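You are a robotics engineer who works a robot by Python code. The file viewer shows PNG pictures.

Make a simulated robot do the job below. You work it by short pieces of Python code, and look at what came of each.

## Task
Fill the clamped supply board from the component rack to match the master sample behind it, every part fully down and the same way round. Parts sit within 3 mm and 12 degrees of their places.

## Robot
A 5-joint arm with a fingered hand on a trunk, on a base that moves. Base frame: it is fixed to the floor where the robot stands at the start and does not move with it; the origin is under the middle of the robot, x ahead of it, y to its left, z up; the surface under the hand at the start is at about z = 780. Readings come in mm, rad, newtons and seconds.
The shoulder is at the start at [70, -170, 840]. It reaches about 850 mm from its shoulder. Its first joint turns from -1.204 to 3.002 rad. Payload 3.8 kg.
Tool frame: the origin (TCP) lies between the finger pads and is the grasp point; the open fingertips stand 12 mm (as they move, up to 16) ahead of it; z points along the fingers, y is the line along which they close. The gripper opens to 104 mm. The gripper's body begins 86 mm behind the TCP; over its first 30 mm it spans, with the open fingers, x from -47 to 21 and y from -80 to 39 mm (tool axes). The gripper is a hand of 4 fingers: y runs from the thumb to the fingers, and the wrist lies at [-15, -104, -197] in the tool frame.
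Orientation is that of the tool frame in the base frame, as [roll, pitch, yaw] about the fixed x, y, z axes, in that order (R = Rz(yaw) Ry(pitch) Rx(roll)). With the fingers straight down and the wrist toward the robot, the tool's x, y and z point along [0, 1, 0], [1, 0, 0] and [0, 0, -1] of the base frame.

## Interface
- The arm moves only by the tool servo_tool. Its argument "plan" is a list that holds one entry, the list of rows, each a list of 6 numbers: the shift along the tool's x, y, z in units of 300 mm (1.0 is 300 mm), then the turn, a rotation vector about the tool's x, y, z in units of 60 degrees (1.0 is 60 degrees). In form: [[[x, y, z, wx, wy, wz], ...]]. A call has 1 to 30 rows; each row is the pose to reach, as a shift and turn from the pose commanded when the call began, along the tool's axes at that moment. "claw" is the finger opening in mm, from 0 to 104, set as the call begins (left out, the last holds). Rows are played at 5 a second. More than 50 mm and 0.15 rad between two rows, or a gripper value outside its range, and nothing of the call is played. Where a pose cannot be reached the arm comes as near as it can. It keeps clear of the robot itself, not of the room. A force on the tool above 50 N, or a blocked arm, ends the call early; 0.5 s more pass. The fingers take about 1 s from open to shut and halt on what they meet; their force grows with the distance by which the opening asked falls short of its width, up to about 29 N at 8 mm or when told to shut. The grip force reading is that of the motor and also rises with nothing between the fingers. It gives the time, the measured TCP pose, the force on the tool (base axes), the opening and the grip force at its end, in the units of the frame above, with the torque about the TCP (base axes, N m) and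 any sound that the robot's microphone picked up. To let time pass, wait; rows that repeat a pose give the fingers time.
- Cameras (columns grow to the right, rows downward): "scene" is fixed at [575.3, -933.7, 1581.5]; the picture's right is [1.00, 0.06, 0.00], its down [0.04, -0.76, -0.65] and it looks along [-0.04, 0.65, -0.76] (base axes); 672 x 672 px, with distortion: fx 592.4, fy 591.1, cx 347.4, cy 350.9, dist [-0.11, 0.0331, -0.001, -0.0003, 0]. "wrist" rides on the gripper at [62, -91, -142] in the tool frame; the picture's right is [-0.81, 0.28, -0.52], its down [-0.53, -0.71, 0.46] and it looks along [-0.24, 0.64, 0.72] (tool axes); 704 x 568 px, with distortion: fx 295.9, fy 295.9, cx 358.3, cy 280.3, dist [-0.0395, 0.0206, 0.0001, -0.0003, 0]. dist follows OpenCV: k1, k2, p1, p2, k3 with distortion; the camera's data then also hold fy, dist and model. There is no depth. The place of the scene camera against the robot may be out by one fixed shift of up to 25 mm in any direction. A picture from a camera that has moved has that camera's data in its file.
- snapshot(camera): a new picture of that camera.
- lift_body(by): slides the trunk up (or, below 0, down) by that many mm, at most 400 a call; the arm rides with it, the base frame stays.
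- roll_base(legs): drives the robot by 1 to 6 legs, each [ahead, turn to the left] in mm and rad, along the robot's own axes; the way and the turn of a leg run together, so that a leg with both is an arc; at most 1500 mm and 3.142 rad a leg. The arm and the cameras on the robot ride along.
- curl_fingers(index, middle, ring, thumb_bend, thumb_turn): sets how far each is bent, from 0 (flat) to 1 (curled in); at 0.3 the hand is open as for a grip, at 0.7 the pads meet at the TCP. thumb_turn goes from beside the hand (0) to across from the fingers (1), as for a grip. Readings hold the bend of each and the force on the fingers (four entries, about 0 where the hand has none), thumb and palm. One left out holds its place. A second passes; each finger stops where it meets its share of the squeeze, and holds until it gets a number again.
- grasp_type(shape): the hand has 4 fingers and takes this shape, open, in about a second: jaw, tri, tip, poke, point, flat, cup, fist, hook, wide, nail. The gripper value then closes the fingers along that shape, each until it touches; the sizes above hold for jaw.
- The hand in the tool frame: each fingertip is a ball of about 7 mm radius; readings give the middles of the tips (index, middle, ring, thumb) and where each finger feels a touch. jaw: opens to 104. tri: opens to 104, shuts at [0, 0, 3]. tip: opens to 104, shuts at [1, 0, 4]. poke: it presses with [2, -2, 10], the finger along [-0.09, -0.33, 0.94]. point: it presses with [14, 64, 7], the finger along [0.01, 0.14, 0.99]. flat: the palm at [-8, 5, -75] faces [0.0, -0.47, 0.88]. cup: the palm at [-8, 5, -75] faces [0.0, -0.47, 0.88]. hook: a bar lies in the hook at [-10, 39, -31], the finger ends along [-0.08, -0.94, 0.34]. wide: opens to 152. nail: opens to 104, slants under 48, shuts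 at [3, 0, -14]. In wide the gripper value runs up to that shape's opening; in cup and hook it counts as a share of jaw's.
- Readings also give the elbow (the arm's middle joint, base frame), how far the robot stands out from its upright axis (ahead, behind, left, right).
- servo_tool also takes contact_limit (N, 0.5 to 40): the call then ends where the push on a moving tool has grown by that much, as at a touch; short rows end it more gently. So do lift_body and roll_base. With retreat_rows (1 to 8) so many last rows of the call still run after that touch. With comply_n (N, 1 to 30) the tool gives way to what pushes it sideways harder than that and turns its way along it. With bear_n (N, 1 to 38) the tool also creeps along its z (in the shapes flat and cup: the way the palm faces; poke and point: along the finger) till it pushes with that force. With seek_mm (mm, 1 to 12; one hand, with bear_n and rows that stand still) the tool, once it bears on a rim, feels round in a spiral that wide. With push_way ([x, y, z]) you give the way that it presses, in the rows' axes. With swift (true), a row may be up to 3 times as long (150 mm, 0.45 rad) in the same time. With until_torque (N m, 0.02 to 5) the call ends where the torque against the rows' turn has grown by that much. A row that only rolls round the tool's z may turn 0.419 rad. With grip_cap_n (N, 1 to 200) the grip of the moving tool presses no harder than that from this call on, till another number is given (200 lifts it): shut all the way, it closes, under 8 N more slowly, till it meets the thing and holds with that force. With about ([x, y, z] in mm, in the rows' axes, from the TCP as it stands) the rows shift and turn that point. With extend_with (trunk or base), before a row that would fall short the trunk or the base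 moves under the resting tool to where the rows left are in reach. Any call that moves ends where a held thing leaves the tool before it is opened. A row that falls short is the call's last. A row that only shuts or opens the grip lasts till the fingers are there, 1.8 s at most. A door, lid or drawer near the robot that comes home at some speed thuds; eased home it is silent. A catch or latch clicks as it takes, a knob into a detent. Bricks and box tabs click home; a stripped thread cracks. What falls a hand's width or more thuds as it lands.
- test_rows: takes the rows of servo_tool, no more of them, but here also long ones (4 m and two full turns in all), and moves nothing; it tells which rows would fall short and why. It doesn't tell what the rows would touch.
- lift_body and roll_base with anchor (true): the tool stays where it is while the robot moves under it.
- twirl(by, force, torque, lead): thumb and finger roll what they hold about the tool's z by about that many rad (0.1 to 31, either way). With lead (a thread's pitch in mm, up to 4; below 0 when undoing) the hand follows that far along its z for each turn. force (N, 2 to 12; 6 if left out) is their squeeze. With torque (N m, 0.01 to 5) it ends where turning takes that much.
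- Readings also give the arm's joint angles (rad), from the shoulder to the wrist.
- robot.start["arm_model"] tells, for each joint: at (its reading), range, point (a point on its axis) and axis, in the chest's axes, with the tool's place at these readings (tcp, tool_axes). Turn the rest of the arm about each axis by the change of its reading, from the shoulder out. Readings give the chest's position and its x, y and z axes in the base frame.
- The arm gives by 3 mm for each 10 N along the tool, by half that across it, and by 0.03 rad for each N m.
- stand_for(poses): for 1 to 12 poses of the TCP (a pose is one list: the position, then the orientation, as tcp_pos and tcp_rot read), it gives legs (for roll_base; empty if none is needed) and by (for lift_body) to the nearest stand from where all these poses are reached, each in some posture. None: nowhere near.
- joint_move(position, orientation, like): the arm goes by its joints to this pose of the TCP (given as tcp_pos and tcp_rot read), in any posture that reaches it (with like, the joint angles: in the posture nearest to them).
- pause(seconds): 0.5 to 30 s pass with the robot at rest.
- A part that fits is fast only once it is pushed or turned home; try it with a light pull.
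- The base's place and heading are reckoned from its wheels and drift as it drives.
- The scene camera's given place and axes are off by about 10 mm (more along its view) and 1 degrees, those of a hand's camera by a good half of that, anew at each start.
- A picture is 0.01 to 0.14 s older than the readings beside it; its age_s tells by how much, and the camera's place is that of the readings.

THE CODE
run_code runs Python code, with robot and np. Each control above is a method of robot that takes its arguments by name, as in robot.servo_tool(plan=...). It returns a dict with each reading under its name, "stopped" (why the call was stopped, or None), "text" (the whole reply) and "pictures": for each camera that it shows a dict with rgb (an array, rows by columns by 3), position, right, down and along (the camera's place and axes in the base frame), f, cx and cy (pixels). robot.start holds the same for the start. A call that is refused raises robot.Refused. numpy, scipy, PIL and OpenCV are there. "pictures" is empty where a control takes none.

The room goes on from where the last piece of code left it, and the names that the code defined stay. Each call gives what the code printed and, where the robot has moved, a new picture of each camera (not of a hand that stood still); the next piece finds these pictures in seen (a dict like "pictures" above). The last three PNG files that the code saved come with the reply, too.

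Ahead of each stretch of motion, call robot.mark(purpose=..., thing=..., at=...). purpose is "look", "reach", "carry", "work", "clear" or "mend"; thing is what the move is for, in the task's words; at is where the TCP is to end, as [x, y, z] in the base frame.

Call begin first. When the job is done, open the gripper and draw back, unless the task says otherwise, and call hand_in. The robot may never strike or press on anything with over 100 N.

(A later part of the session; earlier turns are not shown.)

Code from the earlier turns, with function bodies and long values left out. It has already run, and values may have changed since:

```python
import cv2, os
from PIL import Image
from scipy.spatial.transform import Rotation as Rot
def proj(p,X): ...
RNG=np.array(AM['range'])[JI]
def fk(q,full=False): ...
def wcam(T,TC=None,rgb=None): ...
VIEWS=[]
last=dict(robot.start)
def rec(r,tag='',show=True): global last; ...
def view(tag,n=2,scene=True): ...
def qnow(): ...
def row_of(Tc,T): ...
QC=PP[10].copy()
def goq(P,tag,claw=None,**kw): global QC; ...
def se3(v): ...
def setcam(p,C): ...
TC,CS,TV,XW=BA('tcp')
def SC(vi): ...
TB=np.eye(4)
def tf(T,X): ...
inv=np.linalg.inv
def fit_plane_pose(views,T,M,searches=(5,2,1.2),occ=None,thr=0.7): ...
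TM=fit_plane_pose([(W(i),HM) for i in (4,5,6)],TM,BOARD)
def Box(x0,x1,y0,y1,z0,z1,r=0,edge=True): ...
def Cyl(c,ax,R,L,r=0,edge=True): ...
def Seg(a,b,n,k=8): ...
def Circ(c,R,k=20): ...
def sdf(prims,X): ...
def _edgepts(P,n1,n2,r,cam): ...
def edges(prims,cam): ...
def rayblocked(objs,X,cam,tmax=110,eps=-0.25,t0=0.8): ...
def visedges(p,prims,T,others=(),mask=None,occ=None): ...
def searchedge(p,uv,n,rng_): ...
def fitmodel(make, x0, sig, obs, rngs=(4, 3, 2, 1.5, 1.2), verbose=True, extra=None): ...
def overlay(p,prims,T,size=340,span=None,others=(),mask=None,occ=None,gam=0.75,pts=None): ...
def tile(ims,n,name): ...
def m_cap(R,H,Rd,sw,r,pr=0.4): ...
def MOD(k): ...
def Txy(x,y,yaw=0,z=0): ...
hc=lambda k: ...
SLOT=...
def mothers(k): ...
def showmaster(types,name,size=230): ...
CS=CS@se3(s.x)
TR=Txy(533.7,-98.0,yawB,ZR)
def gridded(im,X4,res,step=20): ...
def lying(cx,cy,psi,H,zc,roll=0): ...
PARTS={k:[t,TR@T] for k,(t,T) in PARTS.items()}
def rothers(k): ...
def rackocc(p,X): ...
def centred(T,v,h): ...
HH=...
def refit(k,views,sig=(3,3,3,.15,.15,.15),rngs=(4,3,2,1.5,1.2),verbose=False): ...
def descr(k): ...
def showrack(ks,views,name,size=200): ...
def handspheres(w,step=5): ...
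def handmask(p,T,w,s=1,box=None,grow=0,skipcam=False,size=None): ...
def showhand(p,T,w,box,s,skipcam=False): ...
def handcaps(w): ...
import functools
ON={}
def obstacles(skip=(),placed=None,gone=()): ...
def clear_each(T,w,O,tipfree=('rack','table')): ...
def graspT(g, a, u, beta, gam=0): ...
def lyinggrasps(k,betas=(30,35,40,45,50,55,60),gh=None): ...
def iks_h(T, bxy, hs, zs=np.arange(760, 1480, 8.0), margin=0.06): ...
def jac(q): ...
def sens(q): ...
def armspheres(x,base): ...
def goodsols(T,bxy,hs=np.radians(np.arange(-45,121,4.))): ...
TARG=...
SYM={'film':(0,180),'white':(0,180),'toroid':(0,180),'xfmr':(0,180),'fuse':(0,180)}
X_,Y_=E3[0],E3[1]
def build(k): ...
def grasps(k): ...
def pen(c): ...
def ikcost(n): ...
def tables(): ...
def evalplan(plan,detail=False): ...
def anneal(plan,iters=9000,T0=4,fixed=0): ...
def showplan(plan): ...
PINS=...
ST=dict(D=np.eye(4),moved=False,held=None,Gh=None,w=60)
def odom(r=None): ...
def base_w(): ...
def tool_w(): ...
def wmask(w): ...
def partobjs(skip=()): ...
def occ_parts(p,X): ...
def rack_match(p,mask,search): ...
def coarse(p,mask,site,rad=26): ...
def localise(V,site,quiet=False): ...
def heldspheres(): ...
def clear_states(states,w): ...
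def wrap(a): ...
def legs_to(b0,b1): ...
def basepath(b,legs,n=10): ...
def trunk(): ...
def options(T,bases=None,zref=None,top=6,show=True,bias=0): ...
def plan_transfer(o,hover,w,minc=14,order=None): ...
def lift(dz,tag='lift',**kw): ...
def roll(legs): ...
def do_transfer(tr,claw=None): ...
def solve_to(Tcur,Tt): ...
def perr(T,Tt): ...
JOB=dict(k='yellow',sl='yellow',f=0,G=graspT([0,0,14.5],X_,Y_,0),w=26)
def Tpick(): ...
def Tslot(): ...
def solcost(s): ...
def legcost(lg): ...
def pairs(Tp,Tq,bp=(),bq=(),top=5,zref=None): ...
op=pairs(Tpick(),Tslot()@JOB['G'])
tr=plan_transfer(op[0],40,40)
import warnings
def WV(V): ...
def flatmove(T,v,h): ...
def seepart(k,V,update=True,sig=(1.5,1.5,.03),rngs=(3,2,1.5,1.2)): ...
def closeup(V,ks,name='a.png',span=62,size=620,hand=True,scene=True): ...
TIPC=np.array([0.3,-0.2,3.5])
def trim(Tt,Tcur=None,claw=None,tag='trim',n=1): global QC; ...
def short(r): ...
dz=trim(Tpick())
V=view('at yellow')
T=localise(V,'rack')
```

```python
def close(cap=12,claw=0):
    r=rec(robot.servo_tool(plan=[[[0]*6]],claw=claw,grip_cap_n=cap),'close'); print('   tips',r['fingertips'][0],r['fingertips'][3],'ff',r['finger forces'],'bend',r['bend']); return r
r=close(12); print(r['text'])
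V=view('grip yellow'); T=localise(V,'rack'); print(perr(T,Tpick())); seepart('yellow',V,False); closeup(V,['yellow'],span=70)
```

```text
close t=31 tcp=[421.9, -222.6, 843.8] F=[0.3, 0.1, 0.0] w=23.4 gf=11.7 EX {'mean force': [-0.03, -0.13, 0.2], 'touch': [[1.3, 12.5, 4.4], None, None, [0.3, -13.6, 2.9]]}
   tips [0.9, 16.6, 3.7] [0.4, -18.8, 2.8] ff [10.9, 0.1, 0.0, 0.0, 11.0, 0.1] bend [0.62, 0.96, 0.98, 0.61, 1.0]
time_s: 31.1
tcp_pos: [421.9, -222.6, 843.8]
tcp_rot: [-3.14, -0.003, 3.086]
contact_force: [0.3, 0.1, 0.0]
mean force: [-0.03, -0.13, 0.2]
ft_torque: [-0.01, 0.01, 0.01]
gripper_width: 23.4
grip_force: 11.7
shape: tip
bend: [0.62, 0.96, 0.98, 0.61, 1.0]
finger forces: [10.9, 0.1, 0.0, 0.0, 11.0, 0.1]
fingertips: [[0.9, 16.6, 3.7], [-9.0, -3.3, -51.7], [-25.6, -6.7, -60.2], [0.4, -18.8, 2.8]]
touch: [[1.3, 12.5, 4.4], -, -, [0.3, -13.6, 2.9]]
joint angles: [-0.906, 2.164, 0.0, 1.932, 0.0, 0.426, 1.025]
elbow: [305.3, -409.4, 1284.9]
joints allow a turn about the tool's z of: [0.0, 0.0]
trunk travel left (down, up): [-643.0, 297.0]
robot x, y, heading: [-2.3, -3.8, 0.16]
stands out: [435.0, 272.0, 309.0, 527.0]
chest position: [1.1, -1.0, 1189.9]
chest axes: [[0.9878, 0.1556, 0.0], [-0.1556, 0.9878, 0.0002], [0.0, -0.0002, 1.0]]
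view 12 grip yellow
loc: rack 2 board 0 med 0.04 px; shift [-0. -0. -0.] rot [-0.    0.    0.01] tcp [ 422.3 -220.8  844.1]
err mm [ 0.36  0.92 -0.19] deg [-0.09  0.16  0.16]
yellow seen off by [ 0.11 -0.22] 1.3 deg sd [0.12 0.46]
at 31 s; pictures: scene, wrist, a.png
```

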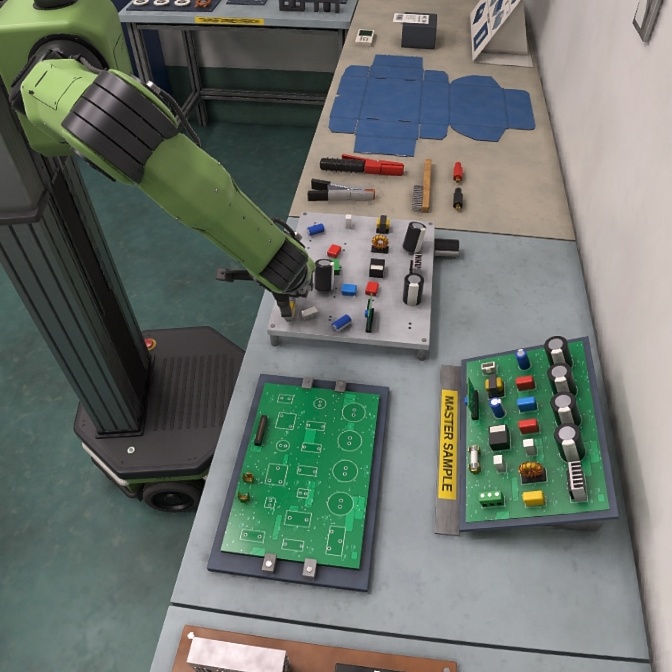

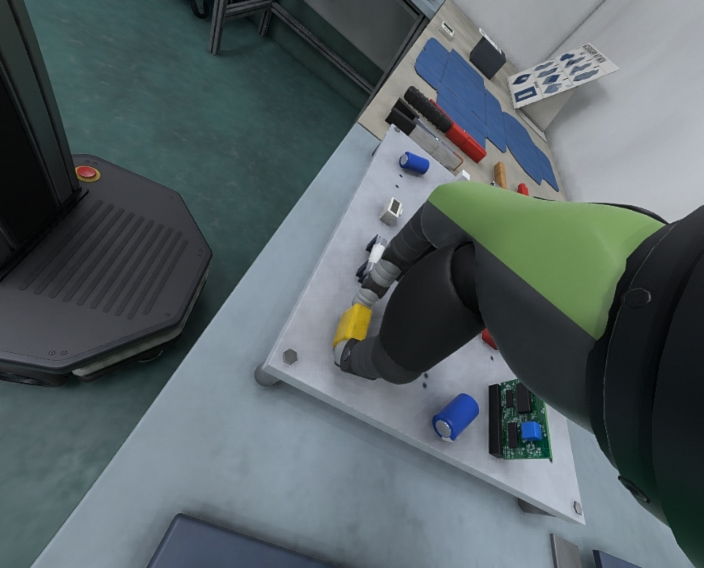

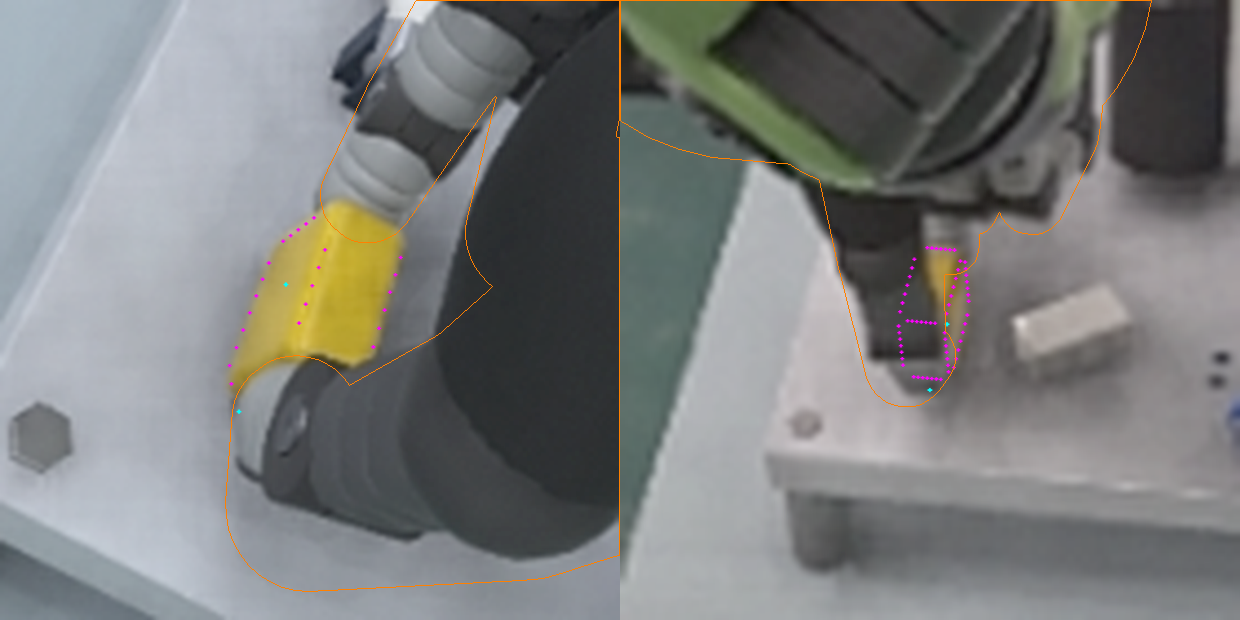

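```python
_hc0=handcaps
def handcaps(w):
    C=list(_hc0(w)); ip=np.array([0,np.interp(w,[0,30,60,104],[-18,-32.5,-48,-53]),np.interp(w,[0,30,60,104],[-11,-12,-13,-16])])
    C[0]=(C[0][0],ip)+C[0][2:]; C[1]=(ip,)+C[1][1:]; return C
HS=functools.lru_cache(None)(lambda w:handspheres(w))
def occ_hand(V,grow=.7):
    ft=np.array(V['r']['fingertips']); w=ft[0,1]-ft[3,1]-15; P,Rr,K=HS(int(round(max(w,0)))); k=(K!='c'); P=tf(V['T'],P[k]+np.outer(np.clip(1+P[k,2]/60,0,1),[0,(ft[0,1]+ft[3,1])/2+.5,0])); Rr=Rr[k]+grow
    def occ(p,X):
        c=np.array(p['position'],float); v=c-X; L=np.linalg.norm(v,axis=1); v/=L[:,None]; d=P[None]-X[:,None]; t=np.clip((d*v[:,None]).sum(2),0,L[:,None]); 
        far=np.linalg.norm(P-c,axis=1)>Rr+25
        return ~((np.linalg.norm(d-t[...,None]*v[:,None],axis=2)<Rr)&far).any(1)
    return occ
def take(V):
    k=JOB['k']; ST['held']=k; ST['Gh']=inv(PARTS[k][1])@V['T']; JOB['G0']=ST['Gh'].copy()
def Tplace(h=0): return Txy(0,0,0,h)@Tslot()@ST['Gh']
take(V)
op=options(Tplace(),top=3)
tr=plan_transfer(op[0],28,24,minc=10)
```

```text
0 c4.1 base [-2. -3.] h9 q [-0.95  1.7   0.97  0.47  1.87] z1179 dq0.058 dz15 []
1 c4.2 base [-2. -3.] h9 q [-0.95  1.7   0.97  0.47  1.88] z1177 dq0.058 dz15 []
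2 c4.6 base [-2. -3.] h12 q [-0.95  1.63  0.93  0.49  1.84] z1193 dq0.058 dz15 [[0.0, 0.05]]
transfer: trunk +27 to 1217, hover 38, order ba, clear (13.4, 'whiteL', 3) rows 13 max tcp z 871
at 31 s; pictures: none, as the robot has not moved
```

```python
robot.mark(purpose='carry',thing='yellow film capacitor',at=Tplace()[:3,3].round().tolist())
do_transfer(tr); print(last['fingertips'],last.get('touch'),last['finger forces'])
V=view('hover yellow slot'); T=localise(V,'board'); print(perr(T,Tplace()))
def touchinfo(r):
    t=r.get('touch')
    return (np.array(t[0]),np.array(t[3])) if t and t[0] is not None and t[3] is not None else None
def seeheld(Vs,update=True,sig=(1,1,1,.04,.04,.04),usescene=False,rngs=(3,2,1.5,1.2),prior=None):
    k=ST['held']; t=PARTS[k][0]; pr=MOD(t); G=inv(ST['Gh'] if prior is None else prior); obs=[];Ts=[]; C=Txy(*TIPC[:2],0,TIPC[2])
    for V in Vs:
        oc=occ_hand(V); obs.append(dict(p=WV(V),occ=oc,others=rothers(k))); Ts.append(V['T'])
        if usescene: obs.append(dict(p=setcam(V['s'],CS),occ=occ_hand(V,2.5),others=rothers(k),rs=.6,w=.7)); Ts.append(V['T'])
    mv=lambda x:C@se3(x)@inv(C)@G
    tc=touchinfo(Vs[-1]['r'])
    def extra(x):
        if tc is None: return np.zeros(1)
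        d=sdf(pr,tf(inv(mv(x)),np.array(tc))); return np.array([(d[0]-d[1])/2/.5])
    x,sd,sc_=fitmodel(lambda x:(pr,[T@mv(x) for T in Ts]),np.zeros(6),sig,obs,rngs,True,extra)
    print('   in hand moved',x[:3].round(2),np.degrees(x[3:]).round(1),'sd',sd[:3].round(2),np.degrees(sd[3:]).round(1),'touch',None if tc is None else sdf(pr,tf(inv(mv(x)),np.array(tc))).round(2))
    if update: ST['Gh']=inv(mv(x)); PARTS[k][1]=Vs[-1]['T']@mv(x)
    return x
def closeup(V,ks,name='a.png',span=60,size=600,scene=True,holes=None):
    ims=[]; oc=occ_hand(V)
    for p,sp in [(WV(V),span)]+([(setcam(V['s'],CS),int(span*.6))] if scene else []):
        t,T=PARTS[ks[0]]; c=proj(p,tf(T,[0,0,HH[t]*.6]))[0].astype(int); box=(c[0]-sp,c[1]-sp,c[0]+sp,c[1]+sp); s=size/(2*sp)
        im=np.array(Image.fromarray(p['rgb']).crop(box).resize((size,size),Image.LANCZOS)); im=(255*(im/255.)**.75).astype(np.uint8)
        def dot(u,r,col): q=((u+.5-box[:2])*s-.5)*16; cv2.circle(im,(int(q[0]),int(q[1])),r,col,-1,cv2.LINE_AA,4)
        for k in ks:
            uv,n,wt=visedges(p,MOD(PARTS[k][0]),PARTS[k][1],rothers(k),None,oc)
            for u in uv[wt>0]: dot(u,20,(255,0,255))
        if t not in('card','fuse'):
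            for u in proj(p,tf(T,[(a,b,-5) for a,b in PINS[t]])): dot(u,26,(0,255,255))
            if holes:
                for u in proj(p,tf(Tslot(),[(a,b,0) for a,b in PINS[t]])): dot(u,26,(255,128,0))
        ims.append(im)
    tile(ims,len(ims),name)
seeheld([V],False); closeup(V,['yellow'],holes=True)
```

```text
lift t=32 tcp=[420.9, -223.5, 871.4] F=[0.0, 0.6, 0.5] w=23.4 gf=11.9 EX {'touch': [[0.8, 13.1, 3.8], None, None, [-0.4, -14.0, 2.5]]}
arm t=35 tcp=[475.8, -631.7, 859.6] F=[-0.8, -0.1, 0.6] w=23.5 gf=12.4 EX {'touch': [[1.3, 13.3, 4.3], None, None, [0.4, -13.7, 3.1]]}
   dq [-0.01, 0.011, -0.009, 0.009, 0.008]
[[0.9, 16.6, 3.7], [-9.3, -2.6, -58.8], [-23.9, -4.1, -66.4], [1.3, -19.1, 2.7]] [[1.3, 13.3, 4.3], None, None, [0.4, -13.7, 3.1]] [11.0, 0.1, 0.0, 0.0, 10.9, 0.0]
view 13 hover yellow slot
loc: rack 0 board 204 med 0.12 px; shift [ 0.2 -0.3 -0.8] rot [ 0.05  0.05 -0.01] tcp [ 478.3 -630.8  858.6]
err mm [ 1.03 -0.05 40.58] deg [-0.19  0.53 -0.03]
   n [29] med px 0.13 inl 0.86
   in hand moved [0.25 0.65 0.19] [-0.3  1.4 -0.1] sd [0.25 0.39 0.56] [1.7 0.8 0.9] touch [0.78 0.21]
at 35 s; pictures: scene, wrist, a.png
```

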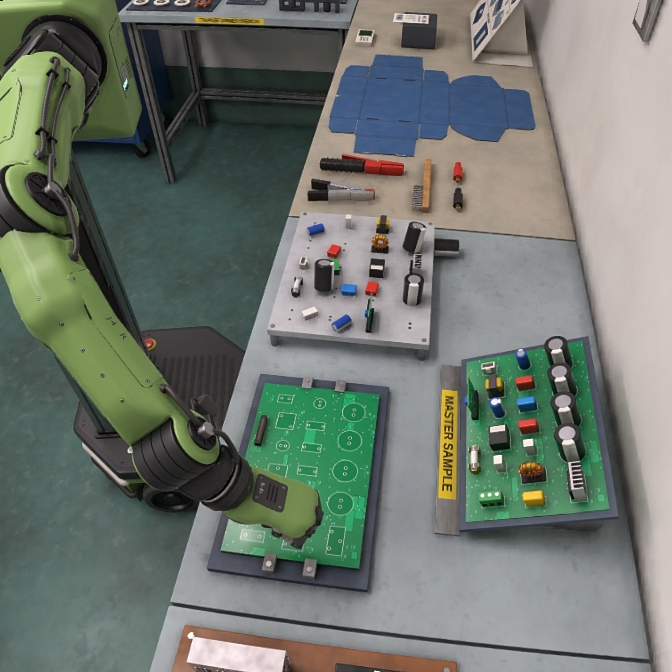

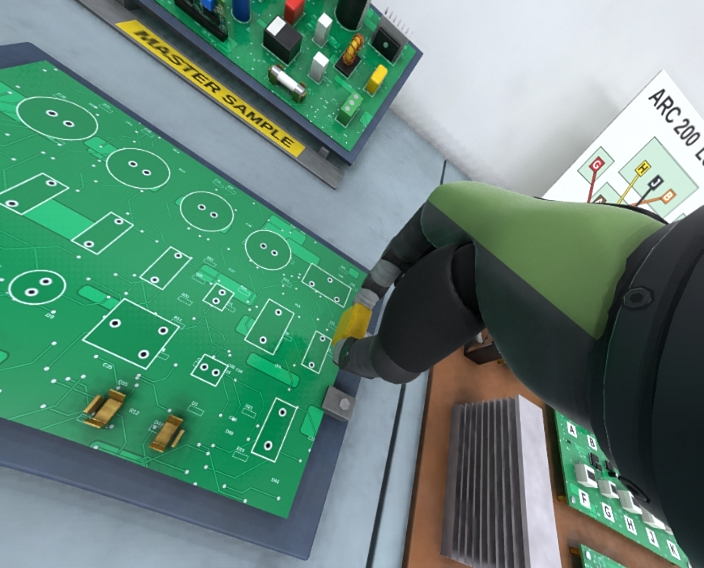

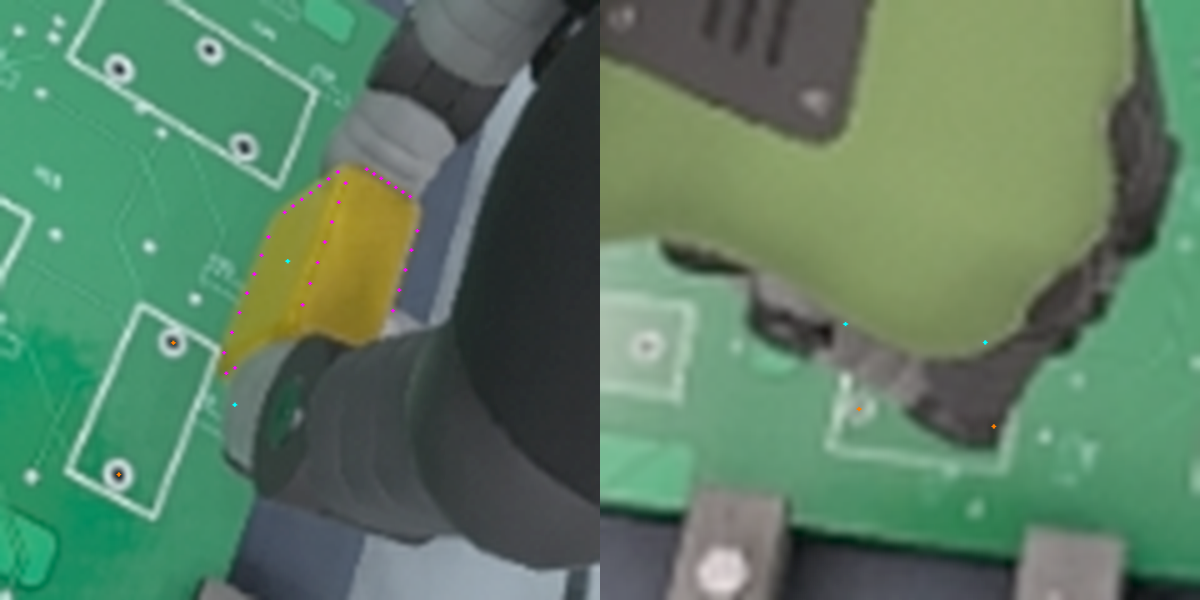

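```python
seeheld([V],True,sig=(.6,.6,.5,.015,.025,.025))
def pinerr(T=None):
    t=PARTS[ST['held']][0]; Tp=inv(Tslot())@(ST['T'] if T is None else T)@inv(ST['Gh']); P=np.array([(a,b,-5 if t not in('card','fuse') else 8) for a,b in PINS[t]]); E=tf(Tp,P)-P
    print('   pins off (slot frame)',E.round(2).tolist(),'tilt/yaw',np.degrees(Rot.from_matrix(Tp[:3,:3]).as_rotvec()).round(1)); return E
pinerr()
dz=trim(Tplace(8)); lift(dz,'down')
V=view('over yellow holes'); T=localise(V,'board'); seeheld([V],False); pinerr(); closeup(V,['yellow'],holes=True,scene=False)
```

```text
n [31] med px 0.19 inl 0.90
   in hand moved [0.33 0.49 0.08] [-0.   1.2 -0.2] sd [0.18 0.28 0.37] [0.8 0.7 0.7] touch [0.94 0.06]
   pins off (slot frame) [[1.32, 0.63, 40.6], [1.32, 0.69, 40.41]] tilt/yaw [1.  0.5 0.1]
trim dq [0.005, -0.0119, 0.0226, -0.0393, -0.0208] F [-0.2, 0.4, -0.5] 
down t=37 tcp=[475.8, -630.6, 826.3] F=[0.2, -0.4, -0.4] w=23.5 gf=12.1 EX {'touch': [[0.6, 13.4, 5.1], None, None, [1.1, -13.8, 3.1]]}
view 14 over yellow holes
loc: rack 0 board 188 med 0.12 px; shift [-0.1 -1.3 -0.1] rot [0.   0.07 0.05] tcp [ 477.4 -630.1  826. ]
   n [31] med px 0.10 inl 0.94
   in hand moved [-0.17  0.21  0.32] [0.2 0.9 0.3] sd [0.24 0.37 0.54] [1.4 0.8 0.8] touch [0.83 0.37]
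   pins off (slot frame) [[0.66, 1.07, 7.86], [0.66, 0.95, 7.94]] tilt/yaw [ 0.1 -0.2 -0.3]
at 37 s; pictures: scene, wrist, a.png
```

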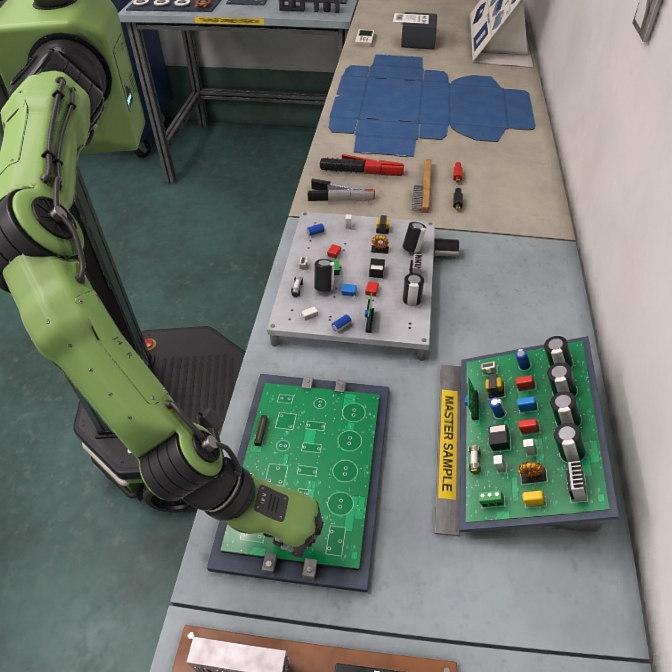

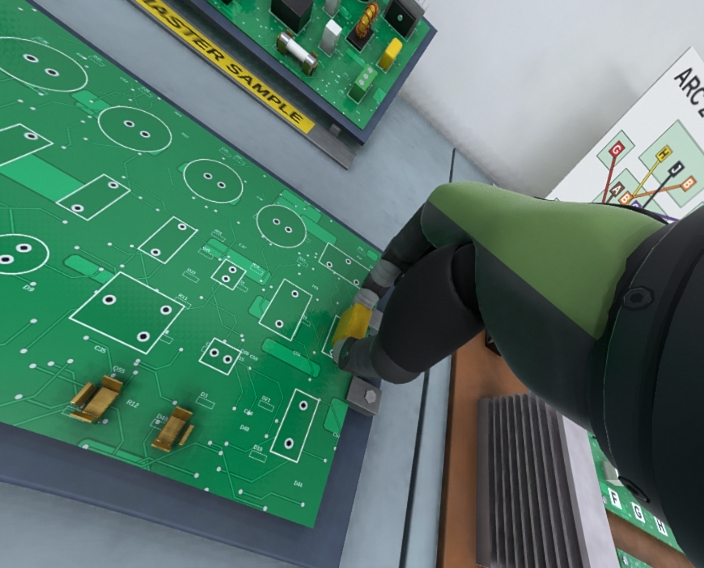

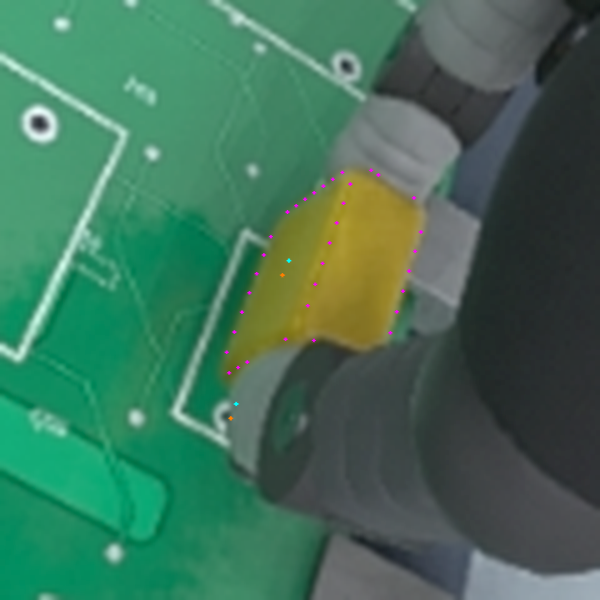

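```python
def soft_solve(Tcur,Tt,piv,wr=25.,reg=12.):
    # piv: point in tool frame that must be right; orientation weighted by wr mm/rad
    q=qnow(); B=Tcur@inv(fk(q)); x=np.r_[q,0.]
    for it in range(8):
        Tq=Txy(0,0,0,x[5])@B@fk(x[:5]); J=jac(x[:5]); J[:3,:5]=B[:3,:3]@J[:3,:5]; J[3:,:5]=B[:3,:3]@J[3:,:5]
        r=Tq[:3,:3]@piv; J[:3]+=np.cross(J[3:].T,r).T
        e=np.r_[tf(Tt,piv)-tf(Tq,piv),wr*Rot.from_matrix(Tt[:3,:3]@Tq[:3,:3].T).as_rotvec(),-reg*(x[:5]-q)]
        J=np.vstack([J[:3],wr*J[3:],reg*np.eye(6)[:5]]); x+=np.linalg.lstsq(J,e,rcond=None)[0]
    return x[:5]-q,x[5]
def nudge(Tt,piv=None,wr=25.,reg=12.,claw=None,tag='nudge'):
    global QC
    if piv is None: piv=tf(inv(ST['Gh']),[0,0,-5]) if ST['held'] else TIPC
    dq,dz=soft_solve(ST['T'],Tt,np.array(piv,float),wr,reg); qa=qnow(); kw={} if claw is None else dict(claw=claw)
    if np.abs(dq).max()>.09 or np.linalg.norm(fk(QC+dq)[:3,3]-fk(QC)[:3,3])>40: goq([QC,QC+dq],tag,claw); return dz
    rec(robot.servo_tool(plan=[[row_of(fk(QC),fk(QC+dq)).tolist()]],**kw),tag,False); QC=QC+dq
    print(tag,'dq',(dq*1000).round(1).tolist(),'got',((qnow()-qa)*1000).round().tolist(),'dz %.1f'%dz,'F',last['contact_force'],last['stopped'] or ''); return dz
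seeheld([V],True,sig=(.4,.4,.3,.01,.02,.02))
dz=nudge(Tplace(8)); V=view('over yellow holes 2'); T=localise(V,'board'); pinerr()
```

```text
n [32] med px 0.12 inl 0.84
   in hand moved [-0.05  0.01  0.07] [0.  0.5 0.2] sd [0.13 0.22 0.25] [0.5 0.6 0.7] touch [1.03 0.17]
nudge dq [-4.2, 2.3, -0.7, -1.3, -8.7] got [1.0, -4.0, 1.0, 0.0, -15.0] dz 0.7 F [0.2, -0.2, 0.4] 
view 15 over yellow holes 2
loc: rack 0 board 188 med 0.12 px; shift [-0.2  0.1  0.1] rot [0.1  0.11 0.03] tcp [ 476.4 -630.8  825. ]
   pins off (slot frame) [[-0.29, 0.22, 6.77], [-0.29, 0.25, 6.83]] tilt/yaw [ 0.2 -0.2  0.1]
at 37 s; pictures: scene, wrist
```

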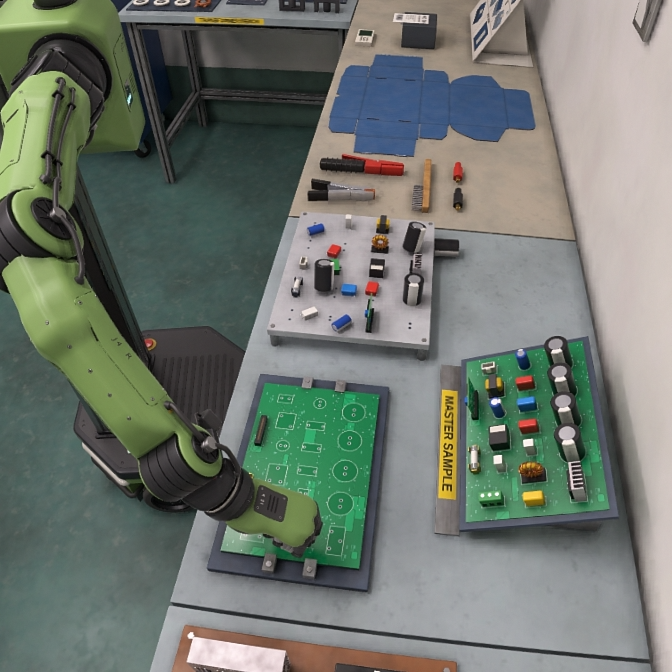

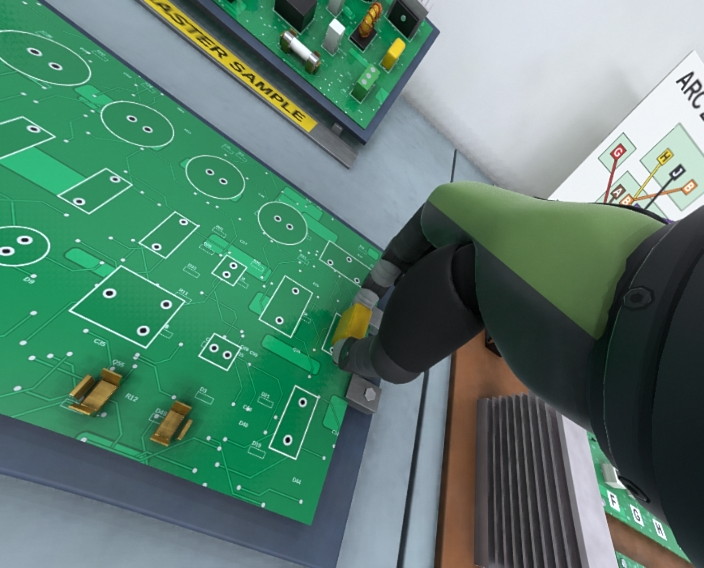

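```python
r=lift(-8.0,'insert',contact_limit=4)
V=view('yellow in'); T=localise(V,'board'); pinerr(); seeheld([V],False); closeup(V,['yellow'],holes=True,scene=False); print(r['text'][:300])
```

```text
insert t=38 tcp=[475.5, -630.9, 817.9] F=[0.0, 0.2, 0.6] w=23.4 gf=11.7 EX {'touch': [[1.1, 13.5, 4.3], None, None, [0.5, -14.0, 3.0]]}
view 16 yellow in
loc: rack 0 board 183 med 0.13 px; shift [-0.9 -0.4 -0.3] rot [0.06 0.03 0.04] tcp [ 476.7 -631.   817.8]
   pins off (slot frame) [[0.09, -0.03, -0.48], [0.09, -0.03, -0.39]] tilt/yaw [ 0.1 -0.2 -0. ]
   n [32] med px 0.31 inl 0.88
   in hand moved [0.03 0.06 0.18] [0.6 4.7 0.9] sd [0.25 0.36 0.55] [1.5 1.1 1.1] touch [1.07 0.43]
time_s: 38.4
tcp_pos: [475.5, -630.9, 817.9]
tcp_rot: [3.14, 0.026, 1.515]
contact_force: [0.0, 0.2, 0.6]
ft_torque: [-0.04, -0.04, 0.0]
gripper_width: 23.4
grip_force: 11.7
shape: tip
bend: [0.62, 1.0, 1.0, 0.61, 1.0]
finger forces: [11.4, 0.0, 0.1, 0.0, 11.4, 0.1]
fingertips: [[0.9, 16.6, 3.7], [-
at 38 s; pictures: scene, wrist, a.png
```

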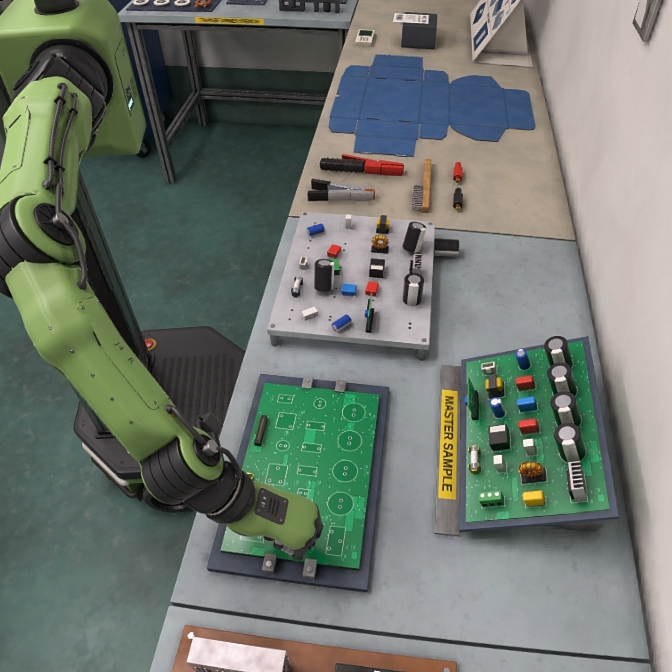

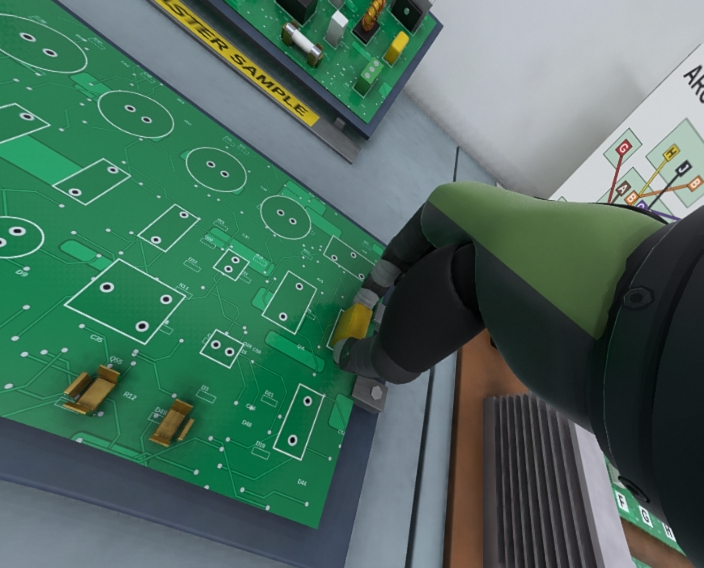

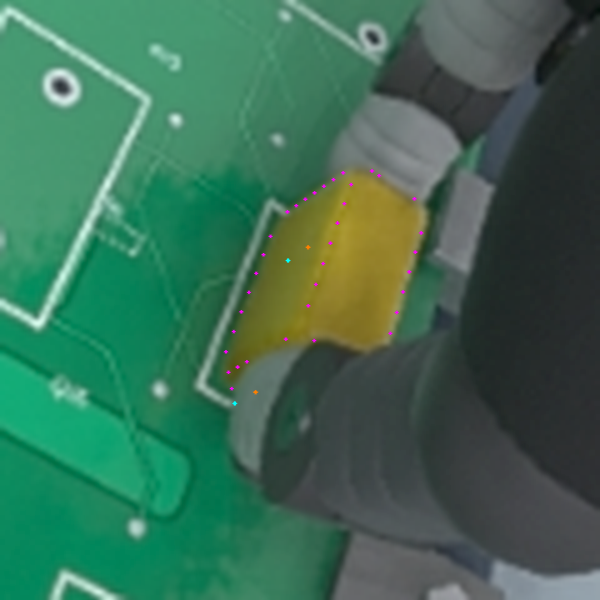

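```python
robot.mark(purpose='work',thing='yellow film capacitor',at=Tplace()[:3,3].round().tolist())
r=lift(-1.5,'seat',contact_limit=4)
V=view('yellow seat'); T=localise(V,'board'); pinerr(); print(last['fingertips'],last['chest position'])
```

```text
seat t=39 tcp=[475.9, -631.2, 817.6] F=[-0.3, 1.3, 2.4] w=23.4 gf=11.9 STOPPED: the force on the tool changed by as much as was asked; the commanded pose is now the measured one EX {'touch': [[1.2, 13.6, 5.1], None, None, [1.4, -13.7, 3.0]]}
view 17 yellow seat
loc: rack 0 board 183 med 0.13 px; shift [-0.3 -0.4  0.1] rot [ 0.04  0.06 -0.04] tcp [ 476.9 -631.4  817.6]
   pins off (slot frame) [[0.31, -0.39, -0.65], [0.31, -0.37, -0.58]] tilt/yaw [ 0.3 -0.2  0. ]
[[0.9, 16.6, 3.7], [-9.3, -2.6, -58.8], [-23.9, -4.1, -66.4], [1.3, -19.1, 2.7]] [-0.5, -0.1, 1181.3]
at 39 s; pictures: scene, wrist
```

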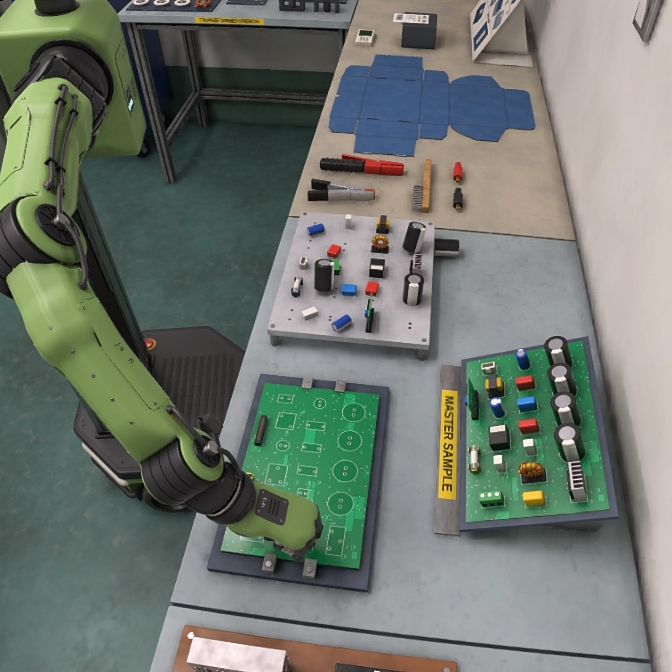

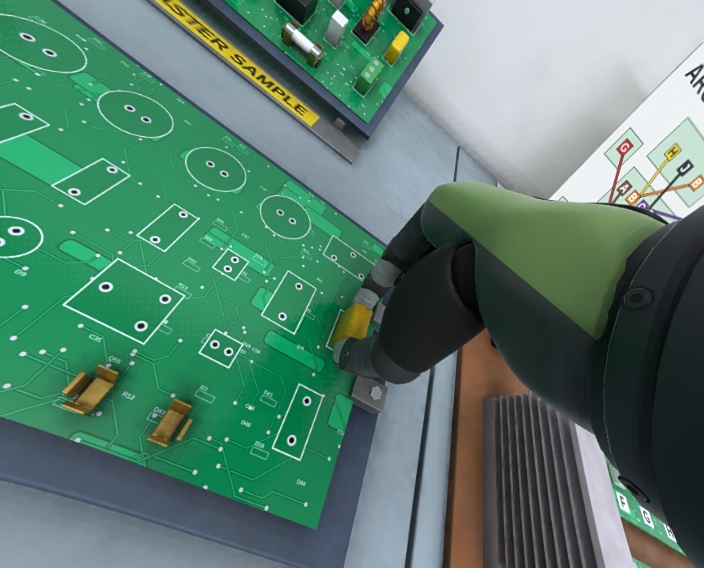

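```python
def lift(dz,tag='lift',**kw):
    global QC
    r=rec(robot.lift_body(by=float(dz),**kw),tag)
    if r['stopped'] and 'measured' in r['stopped']: QC=qnow()
    return r
QC=qnow()
def release(claw):
    k=JOB['k']; r=rec(robot.servo_tool(plan=[[[0]*6]],claw=claw),'open'); ST['held']=None; PARTS[k][1]=Tslot(); ON[JOB['sl']]=k; return r
robot.mark(purpose='clear',thing='yellow film capacitor',at=(ST['T'][:3,3]+[0,0,45]).round().tolist())
release(36); V=view('yellow released'); localise(V,'board')
def checkslot(sl,Vs,scene=None):
    k=ON[sl]; t,T=PARTS[k]; pr=MOD(t); obs=[dict(p=WV(V),occ=occ_hand(V,1.5),others=rothers(k)) for V in Vs]+[dict(p=setcam(V['s'],CS),occ=occ_hand(V,4),others=rothers(k),rs=.7) for V in (scene or [])]
    x,sd,_=fitmodel(lambda x:(pr,[T@se3(x)]*len(obs)),np.zeros(6),(1.5,1.5,2,.06,.06,.08),obs,(3,2,1.5,1.2),False)
    print(sl,'vs master place: mm',x[:3].round(1),'deg',np.degrees(x[3:]).round(1),'sd',sd[:3].round(1))
checkslot('yellow',[V])
def choose(k,slots=None,bp=(),bq=(),G_=None,top=6,fl=None,minp=1.5,minq=1.5):
    t,T=PARTS[k]; out=[]; b0=base_w(); hs=np.sort(np.r_[np.radians(np.arange(-45,131,3.)),b0[2]]); zref=trunk(); here=tuple(b0[:2])
    for n,G,w in (G_ or grasps(k)):
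        Tp=T@G; cp=clear_each(Tp,w+6,obstacles(skip=[k]+(['rackclips'] if k in('fuse','card') else []))); kp_=min(cp,key=cp.get)
        if cp[kp_]<minp: continue
        A=[(np.r_[b,s[0]],s) for b in [here]+list(bp) for s in goodsols(Tp,b,hs)]
        if not A: continue
        mv=lambda a,b:(0 if abs(a[2]-b[2])<.012 else .8+1.5*abs(a[2]-b[2])) if np.linalg.norm(a[:2]-b[:2])<1 else 3+np.linalg.norm(a[:2]-b[:2])/200+1.5*abs(a[2]-b[2])
        ca=[mv(b0,a)+solcost(s)+np.abs(s[1:6]-QC).max()*1.3+abs(s[6]-zref)/60 for a,s in A]
        for sl in (slots or [s_ for s_ in TARG[k] if s_ not in ON]):
            for f in (fl or SYM.get(t,(0,))):
                Tq=TB@SLOT[sl][1]@Txy(0,0,f)@G; cq=clear_each(Tq,w+6,obstacles(skip=[k]+(['socket'] if k=='fuse' else [])),tipfree=('pcb',)); kq=min(cq,key=cq.get)
                if cq[kq]<minq: continue
                B=[(np.r_[b,s[0]],s,solcost(s)) for b in [here]+list(bp)+list(bq) for s in goodsols(Tq,b,hs)]
                if not B: continue
                c,i,j=min((ca[i]+cu+np.abs(s[1:6]-u[1:6]).max()*1.3+abs(s[6]-u[6])/60+mv(a,b),i,j) for i,(a,s) in enumerate(A) for j,(b,u,cu) in enumerate(B))
                c+=.6*float(pen(cp[kp_]))+float(pen(cq[kq])); a,s=A[i]; b,u,_=B[j]
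                out.append(dict(c=c,k=k,sl=sl,f=f,G=G,w=w,n=n,o=dict(b=a,q=s[1:6],z=s[6],legs=legs_to(b0,a)),nb=b,txt='%s %s f%d clr %s %.1f / %s %.1f | %s h%.0f %s z%.0f -> %s h%.0f %s z%.0f'%(n,sl,f,kp_,cp[kp_],kq,cq[kq],a[:2].round(),np.degrees(a[2]),s[1:6],s[6],b[:2].round(),np.degrees(b[2]),u[1:6],u[6])))
    out.sort(key=lambda o:o['c'])
    for i,o in enumerate(out[:top]): print(i,'c%.1f'%o['c'],o['txt'])
    return out
ch=choose('bigB',['cap1','cap4'],top=8)
```

```text
open t=41 tcp=[475.7, -632.0, 817.2] F=[-0.7, 0.0, -0.4] w=36.4 gf=0.1 EX {'mean force': [-0.2, 0.27, 1.02]}
view 18 yellow released
loc: rack 0 board 182 med 0.12 px; shift [-0.1 -0.1 -0.3] rot [0.09 0.04 0.01] tcp [ 477.  -631.7  816.6]
yellow vs master place: mm [-0.9  1.6  0.5] deg [ 6.   1.5 -0.6] sd [0.7 0.4 0.9]
0 c8.6 (3, 1, 30) cap4 f0 clr table 20.0 / pcb 20.0 | [-3. -4.] h15 [-0.8   2.34  2.15  0.09  0.63] z1184 -> [-3. -4.] h6 [-0.81  1.8   1.43 -0.02  1.2 ] z1182
1 c8.7 (1, 1, -20) cap4 f0 clr term 18.5 / pcb 20.0 | [-3. -4.] h18 [-0.93  2.34  1.96  0.12  1.96] z1220 -> [-3. -4.] h18 [-0.88  1.5   1.07  0.19  2.4 ] z1254
2 c8.9 (3, 1, 30) cap1 f0 clr table 20.0 / pcb 20.0 | [-3. -4.] h15 [-0.8   2.34  2.15  0.09  0.63] z1184 -> [-3. -4.] h15 [-0.83  1.69  1.83 -0.53  1.2 ] z1231
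3 c9.2 (1, 1, -20) cap1 f0 clr term 18.5 / pcb 20.0 | [-3. -4.] h18 [-0.93  2.34  1.96  0.12  1.96] z1220 -> [-3. -4.] h18 [-0.91  1.58  1.64 -0.37  2.49] z1271
4 c9.5 (2, 1, -20) cap1 f0 clr term 16.4 / pcb 20.0 | [-3. -4.] h21 [-1.01  2.42  1.73  0.6   1.64] z1214 -> [-3. -4.] h12 [-0.84  1.75  1.48  0.2   2.17] z1208
5 c9.8 (3, 1, 15) cap1 f0 clr table 20.0 / pcb 20.0 | [-3. -4.] h18 [-0.95  2.45  1.98  0.27  0.86] z1222 -> [-3. -4.] h12 [-0.9   1.86  1.67 -0.15  1.5 ] z1225
6 c9.9 (3, 1, 15) cap4 f0 clr table 20.0 / pcb 20.0 | [-3. -4.] h18 [-0.95  2.45  1.98  0.27  0.86] z1222 -> [-3. -4.] h18 [-0.89  1.56  1.04  0.41  1.28] z1244
7 c10.4 (2, 1, -20) cap4 f0 clr term 16.4 / pcb 20.0 | [-3. -4.] h21 [-1.01  2.42  1.73  0.6   1.64] z1214 -> [-3. -4.] h21 [-0.85  1.53  0.68  0.89  2.07] z1181
at 41 s; pictures: scene, wrist
```

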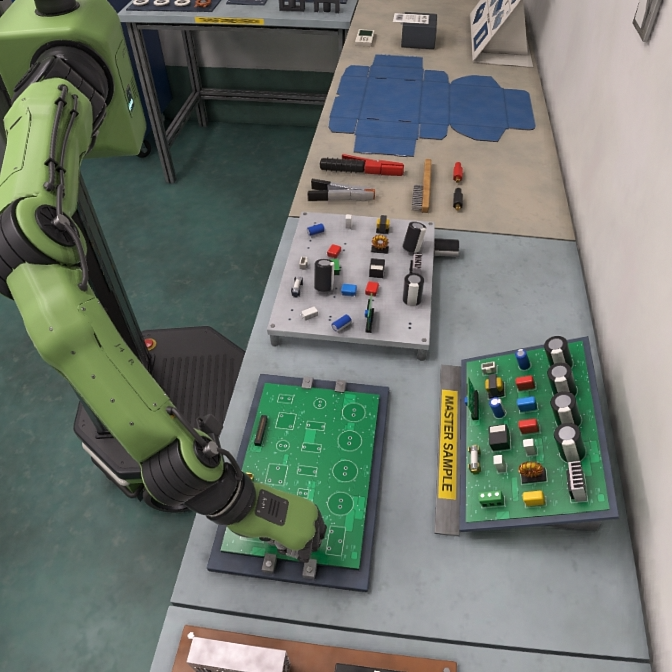

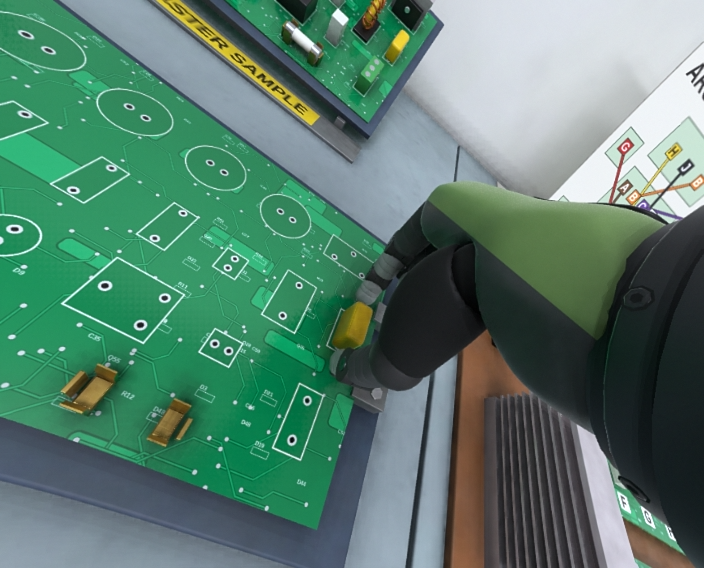

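```python
NAME={'bigA':'large black capacitor','bigB':'large black capacitor','bigC':'large black capacitor','bigT':'large black capacitor','redA':'red film capacitor','redB':'red film capacitor','bluef':'blue film capacitor','term':'green terminal block','whiteL':'white resistor','whiteS':'white resistor','blue1':'small blue capacitor','blue2':'small blue capacitor','xfmr':'transformer','toroid':'toroid coil','relay':'relay','card':'control card','heat':'heat sink','conn':'white connector','fuse':'fuse','yellow':'yellow film capacitor'}
def go_pick(c,hover,wopen,minc=10,order=None):
    JOB.clear(); JOB.update(c); JOB['wopen']=wopen
    tr=plan_transfer(c['o'],hover,wopen,minc,order)
    if abs(tr['zt']-trunk())>3: lift(tr['zt']-trunk())
    robot.mark(purpose='reach',thing=NAME[c['k']],at=Tpick()[:3,3].round().tolist())
    tr['zt']=trunk(); do_transfer(tr,claw=wopen)
    V=view('hover '+c['k']); T=localise(V,'rack'); print(perr(T,Tpick())); return V
V=go_pick(ch[2],30,52)
seepart('bigB',V,False); checkslot('yellow',[VIEWS[18]],[V]); closeup(V,['bigB'],span=75)
```

```text
transfer: trunk +43 to 1224, hover 40, order ab, clear (15.5, 'bigB', 34) rows 17 max tcp z 915
lift t=42 tcp=[474.9, -632.3, 860.1] F=[-0.2, 0.2, -0.6] w=36.8 gf=0.0
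arm t=46 tcp=[458.0, -188.8, 913.7] F=[-0.2, 0.6, 0.2] w=50.3 gf=0.0
   dq [-0.006, -0.003, -0.001, -0.007, -0.002]
roll t=47 tcp=[474.2, -142.1, 913.8] F=[0.1, -0.2, 0.2] w=50.3 gf=0.1
view 19 hover bigB
loc: rack 11 board 0 med 0.11 px; shift [-0.2  1.1 -0.7] rot [ 0.01 -0.02  0.15] tcp [ 473.8 -140.4  913.5]
err mm [ 0.59  1.97 38.93] deg [-0.09 -0.15 -0.28]
bigB seen off by [0.06 0.03] 0.0 deg sd [0.08 0.08]
yellow vs master place: mm [-0.3  1.5  0.1] deg [ 6.  -1.   0.1] sd [0.3 0.2 0.2]
at 47 s; pictures: scene, wrist, a.png
```

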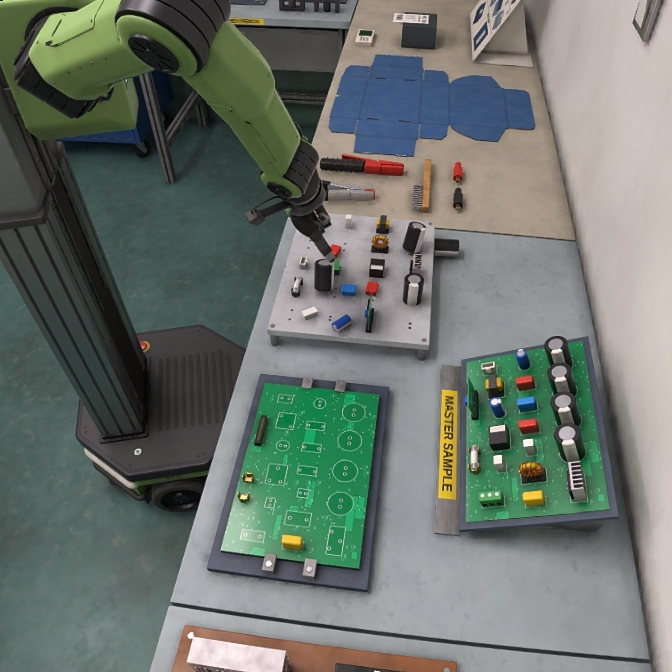

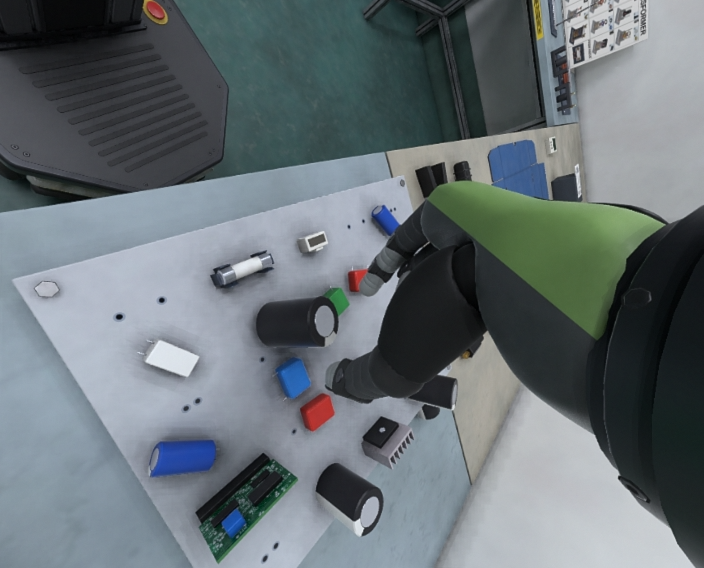

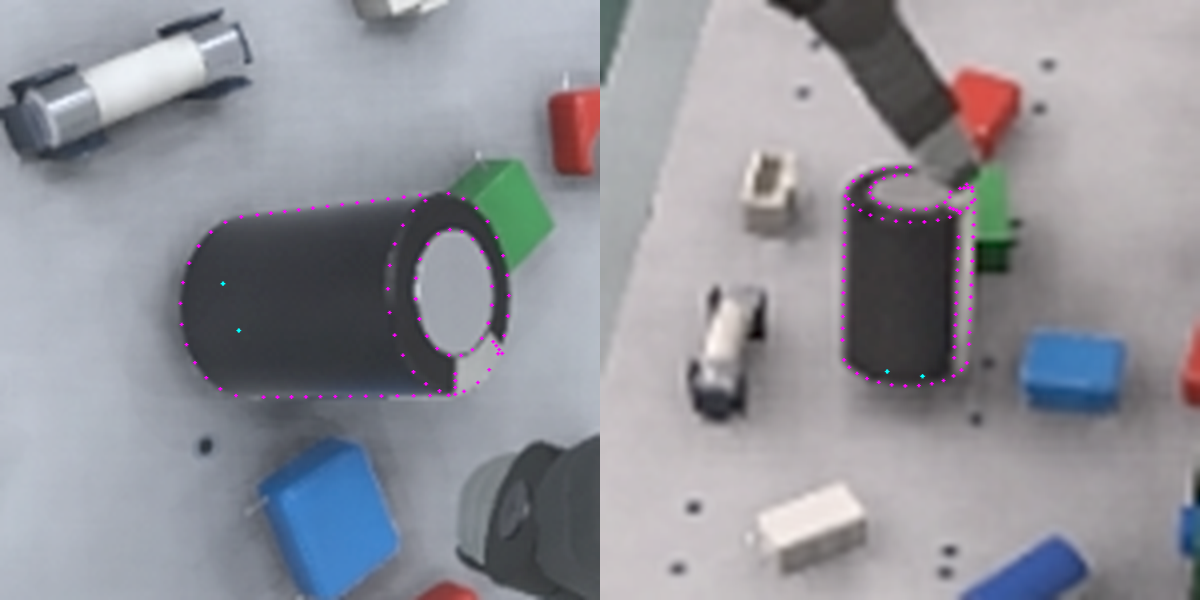

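```python
ps=dict(setcam(V['s'],CS)); ps['rgb']=np.mean([robot.snapshot(camera='scene')['pictures']['scene']['rgb'].astype(float) for _ in range(3)],0).round().astype(np.uint8)
pr=MOD('film'); Ty=PARTS['yellow'][1]; Tm=TM@SLOT['yellow'][1]
V18=VIEWS[18]
tile([overlay(ps,pr,Ty,440,gam=1),overlay(WV(V18),pr,Ty,440,occ=occ_hand(V18),gam=.7),overlay(ps,pr,Tm,440,gam=1),overlay(WV(VIEWS[10]),pr,TR@Txy(-105,-130,90),440,gam=1),overlay(WV(VIEWS[11]),pr,TR@Txy(-105,-130,90),440,gam=1),overlay(WV(VIEWS[13]),pr,Tm,440,gam=1)],3,'a.png')
```

```text
at 47 s; pictures: a.png
```

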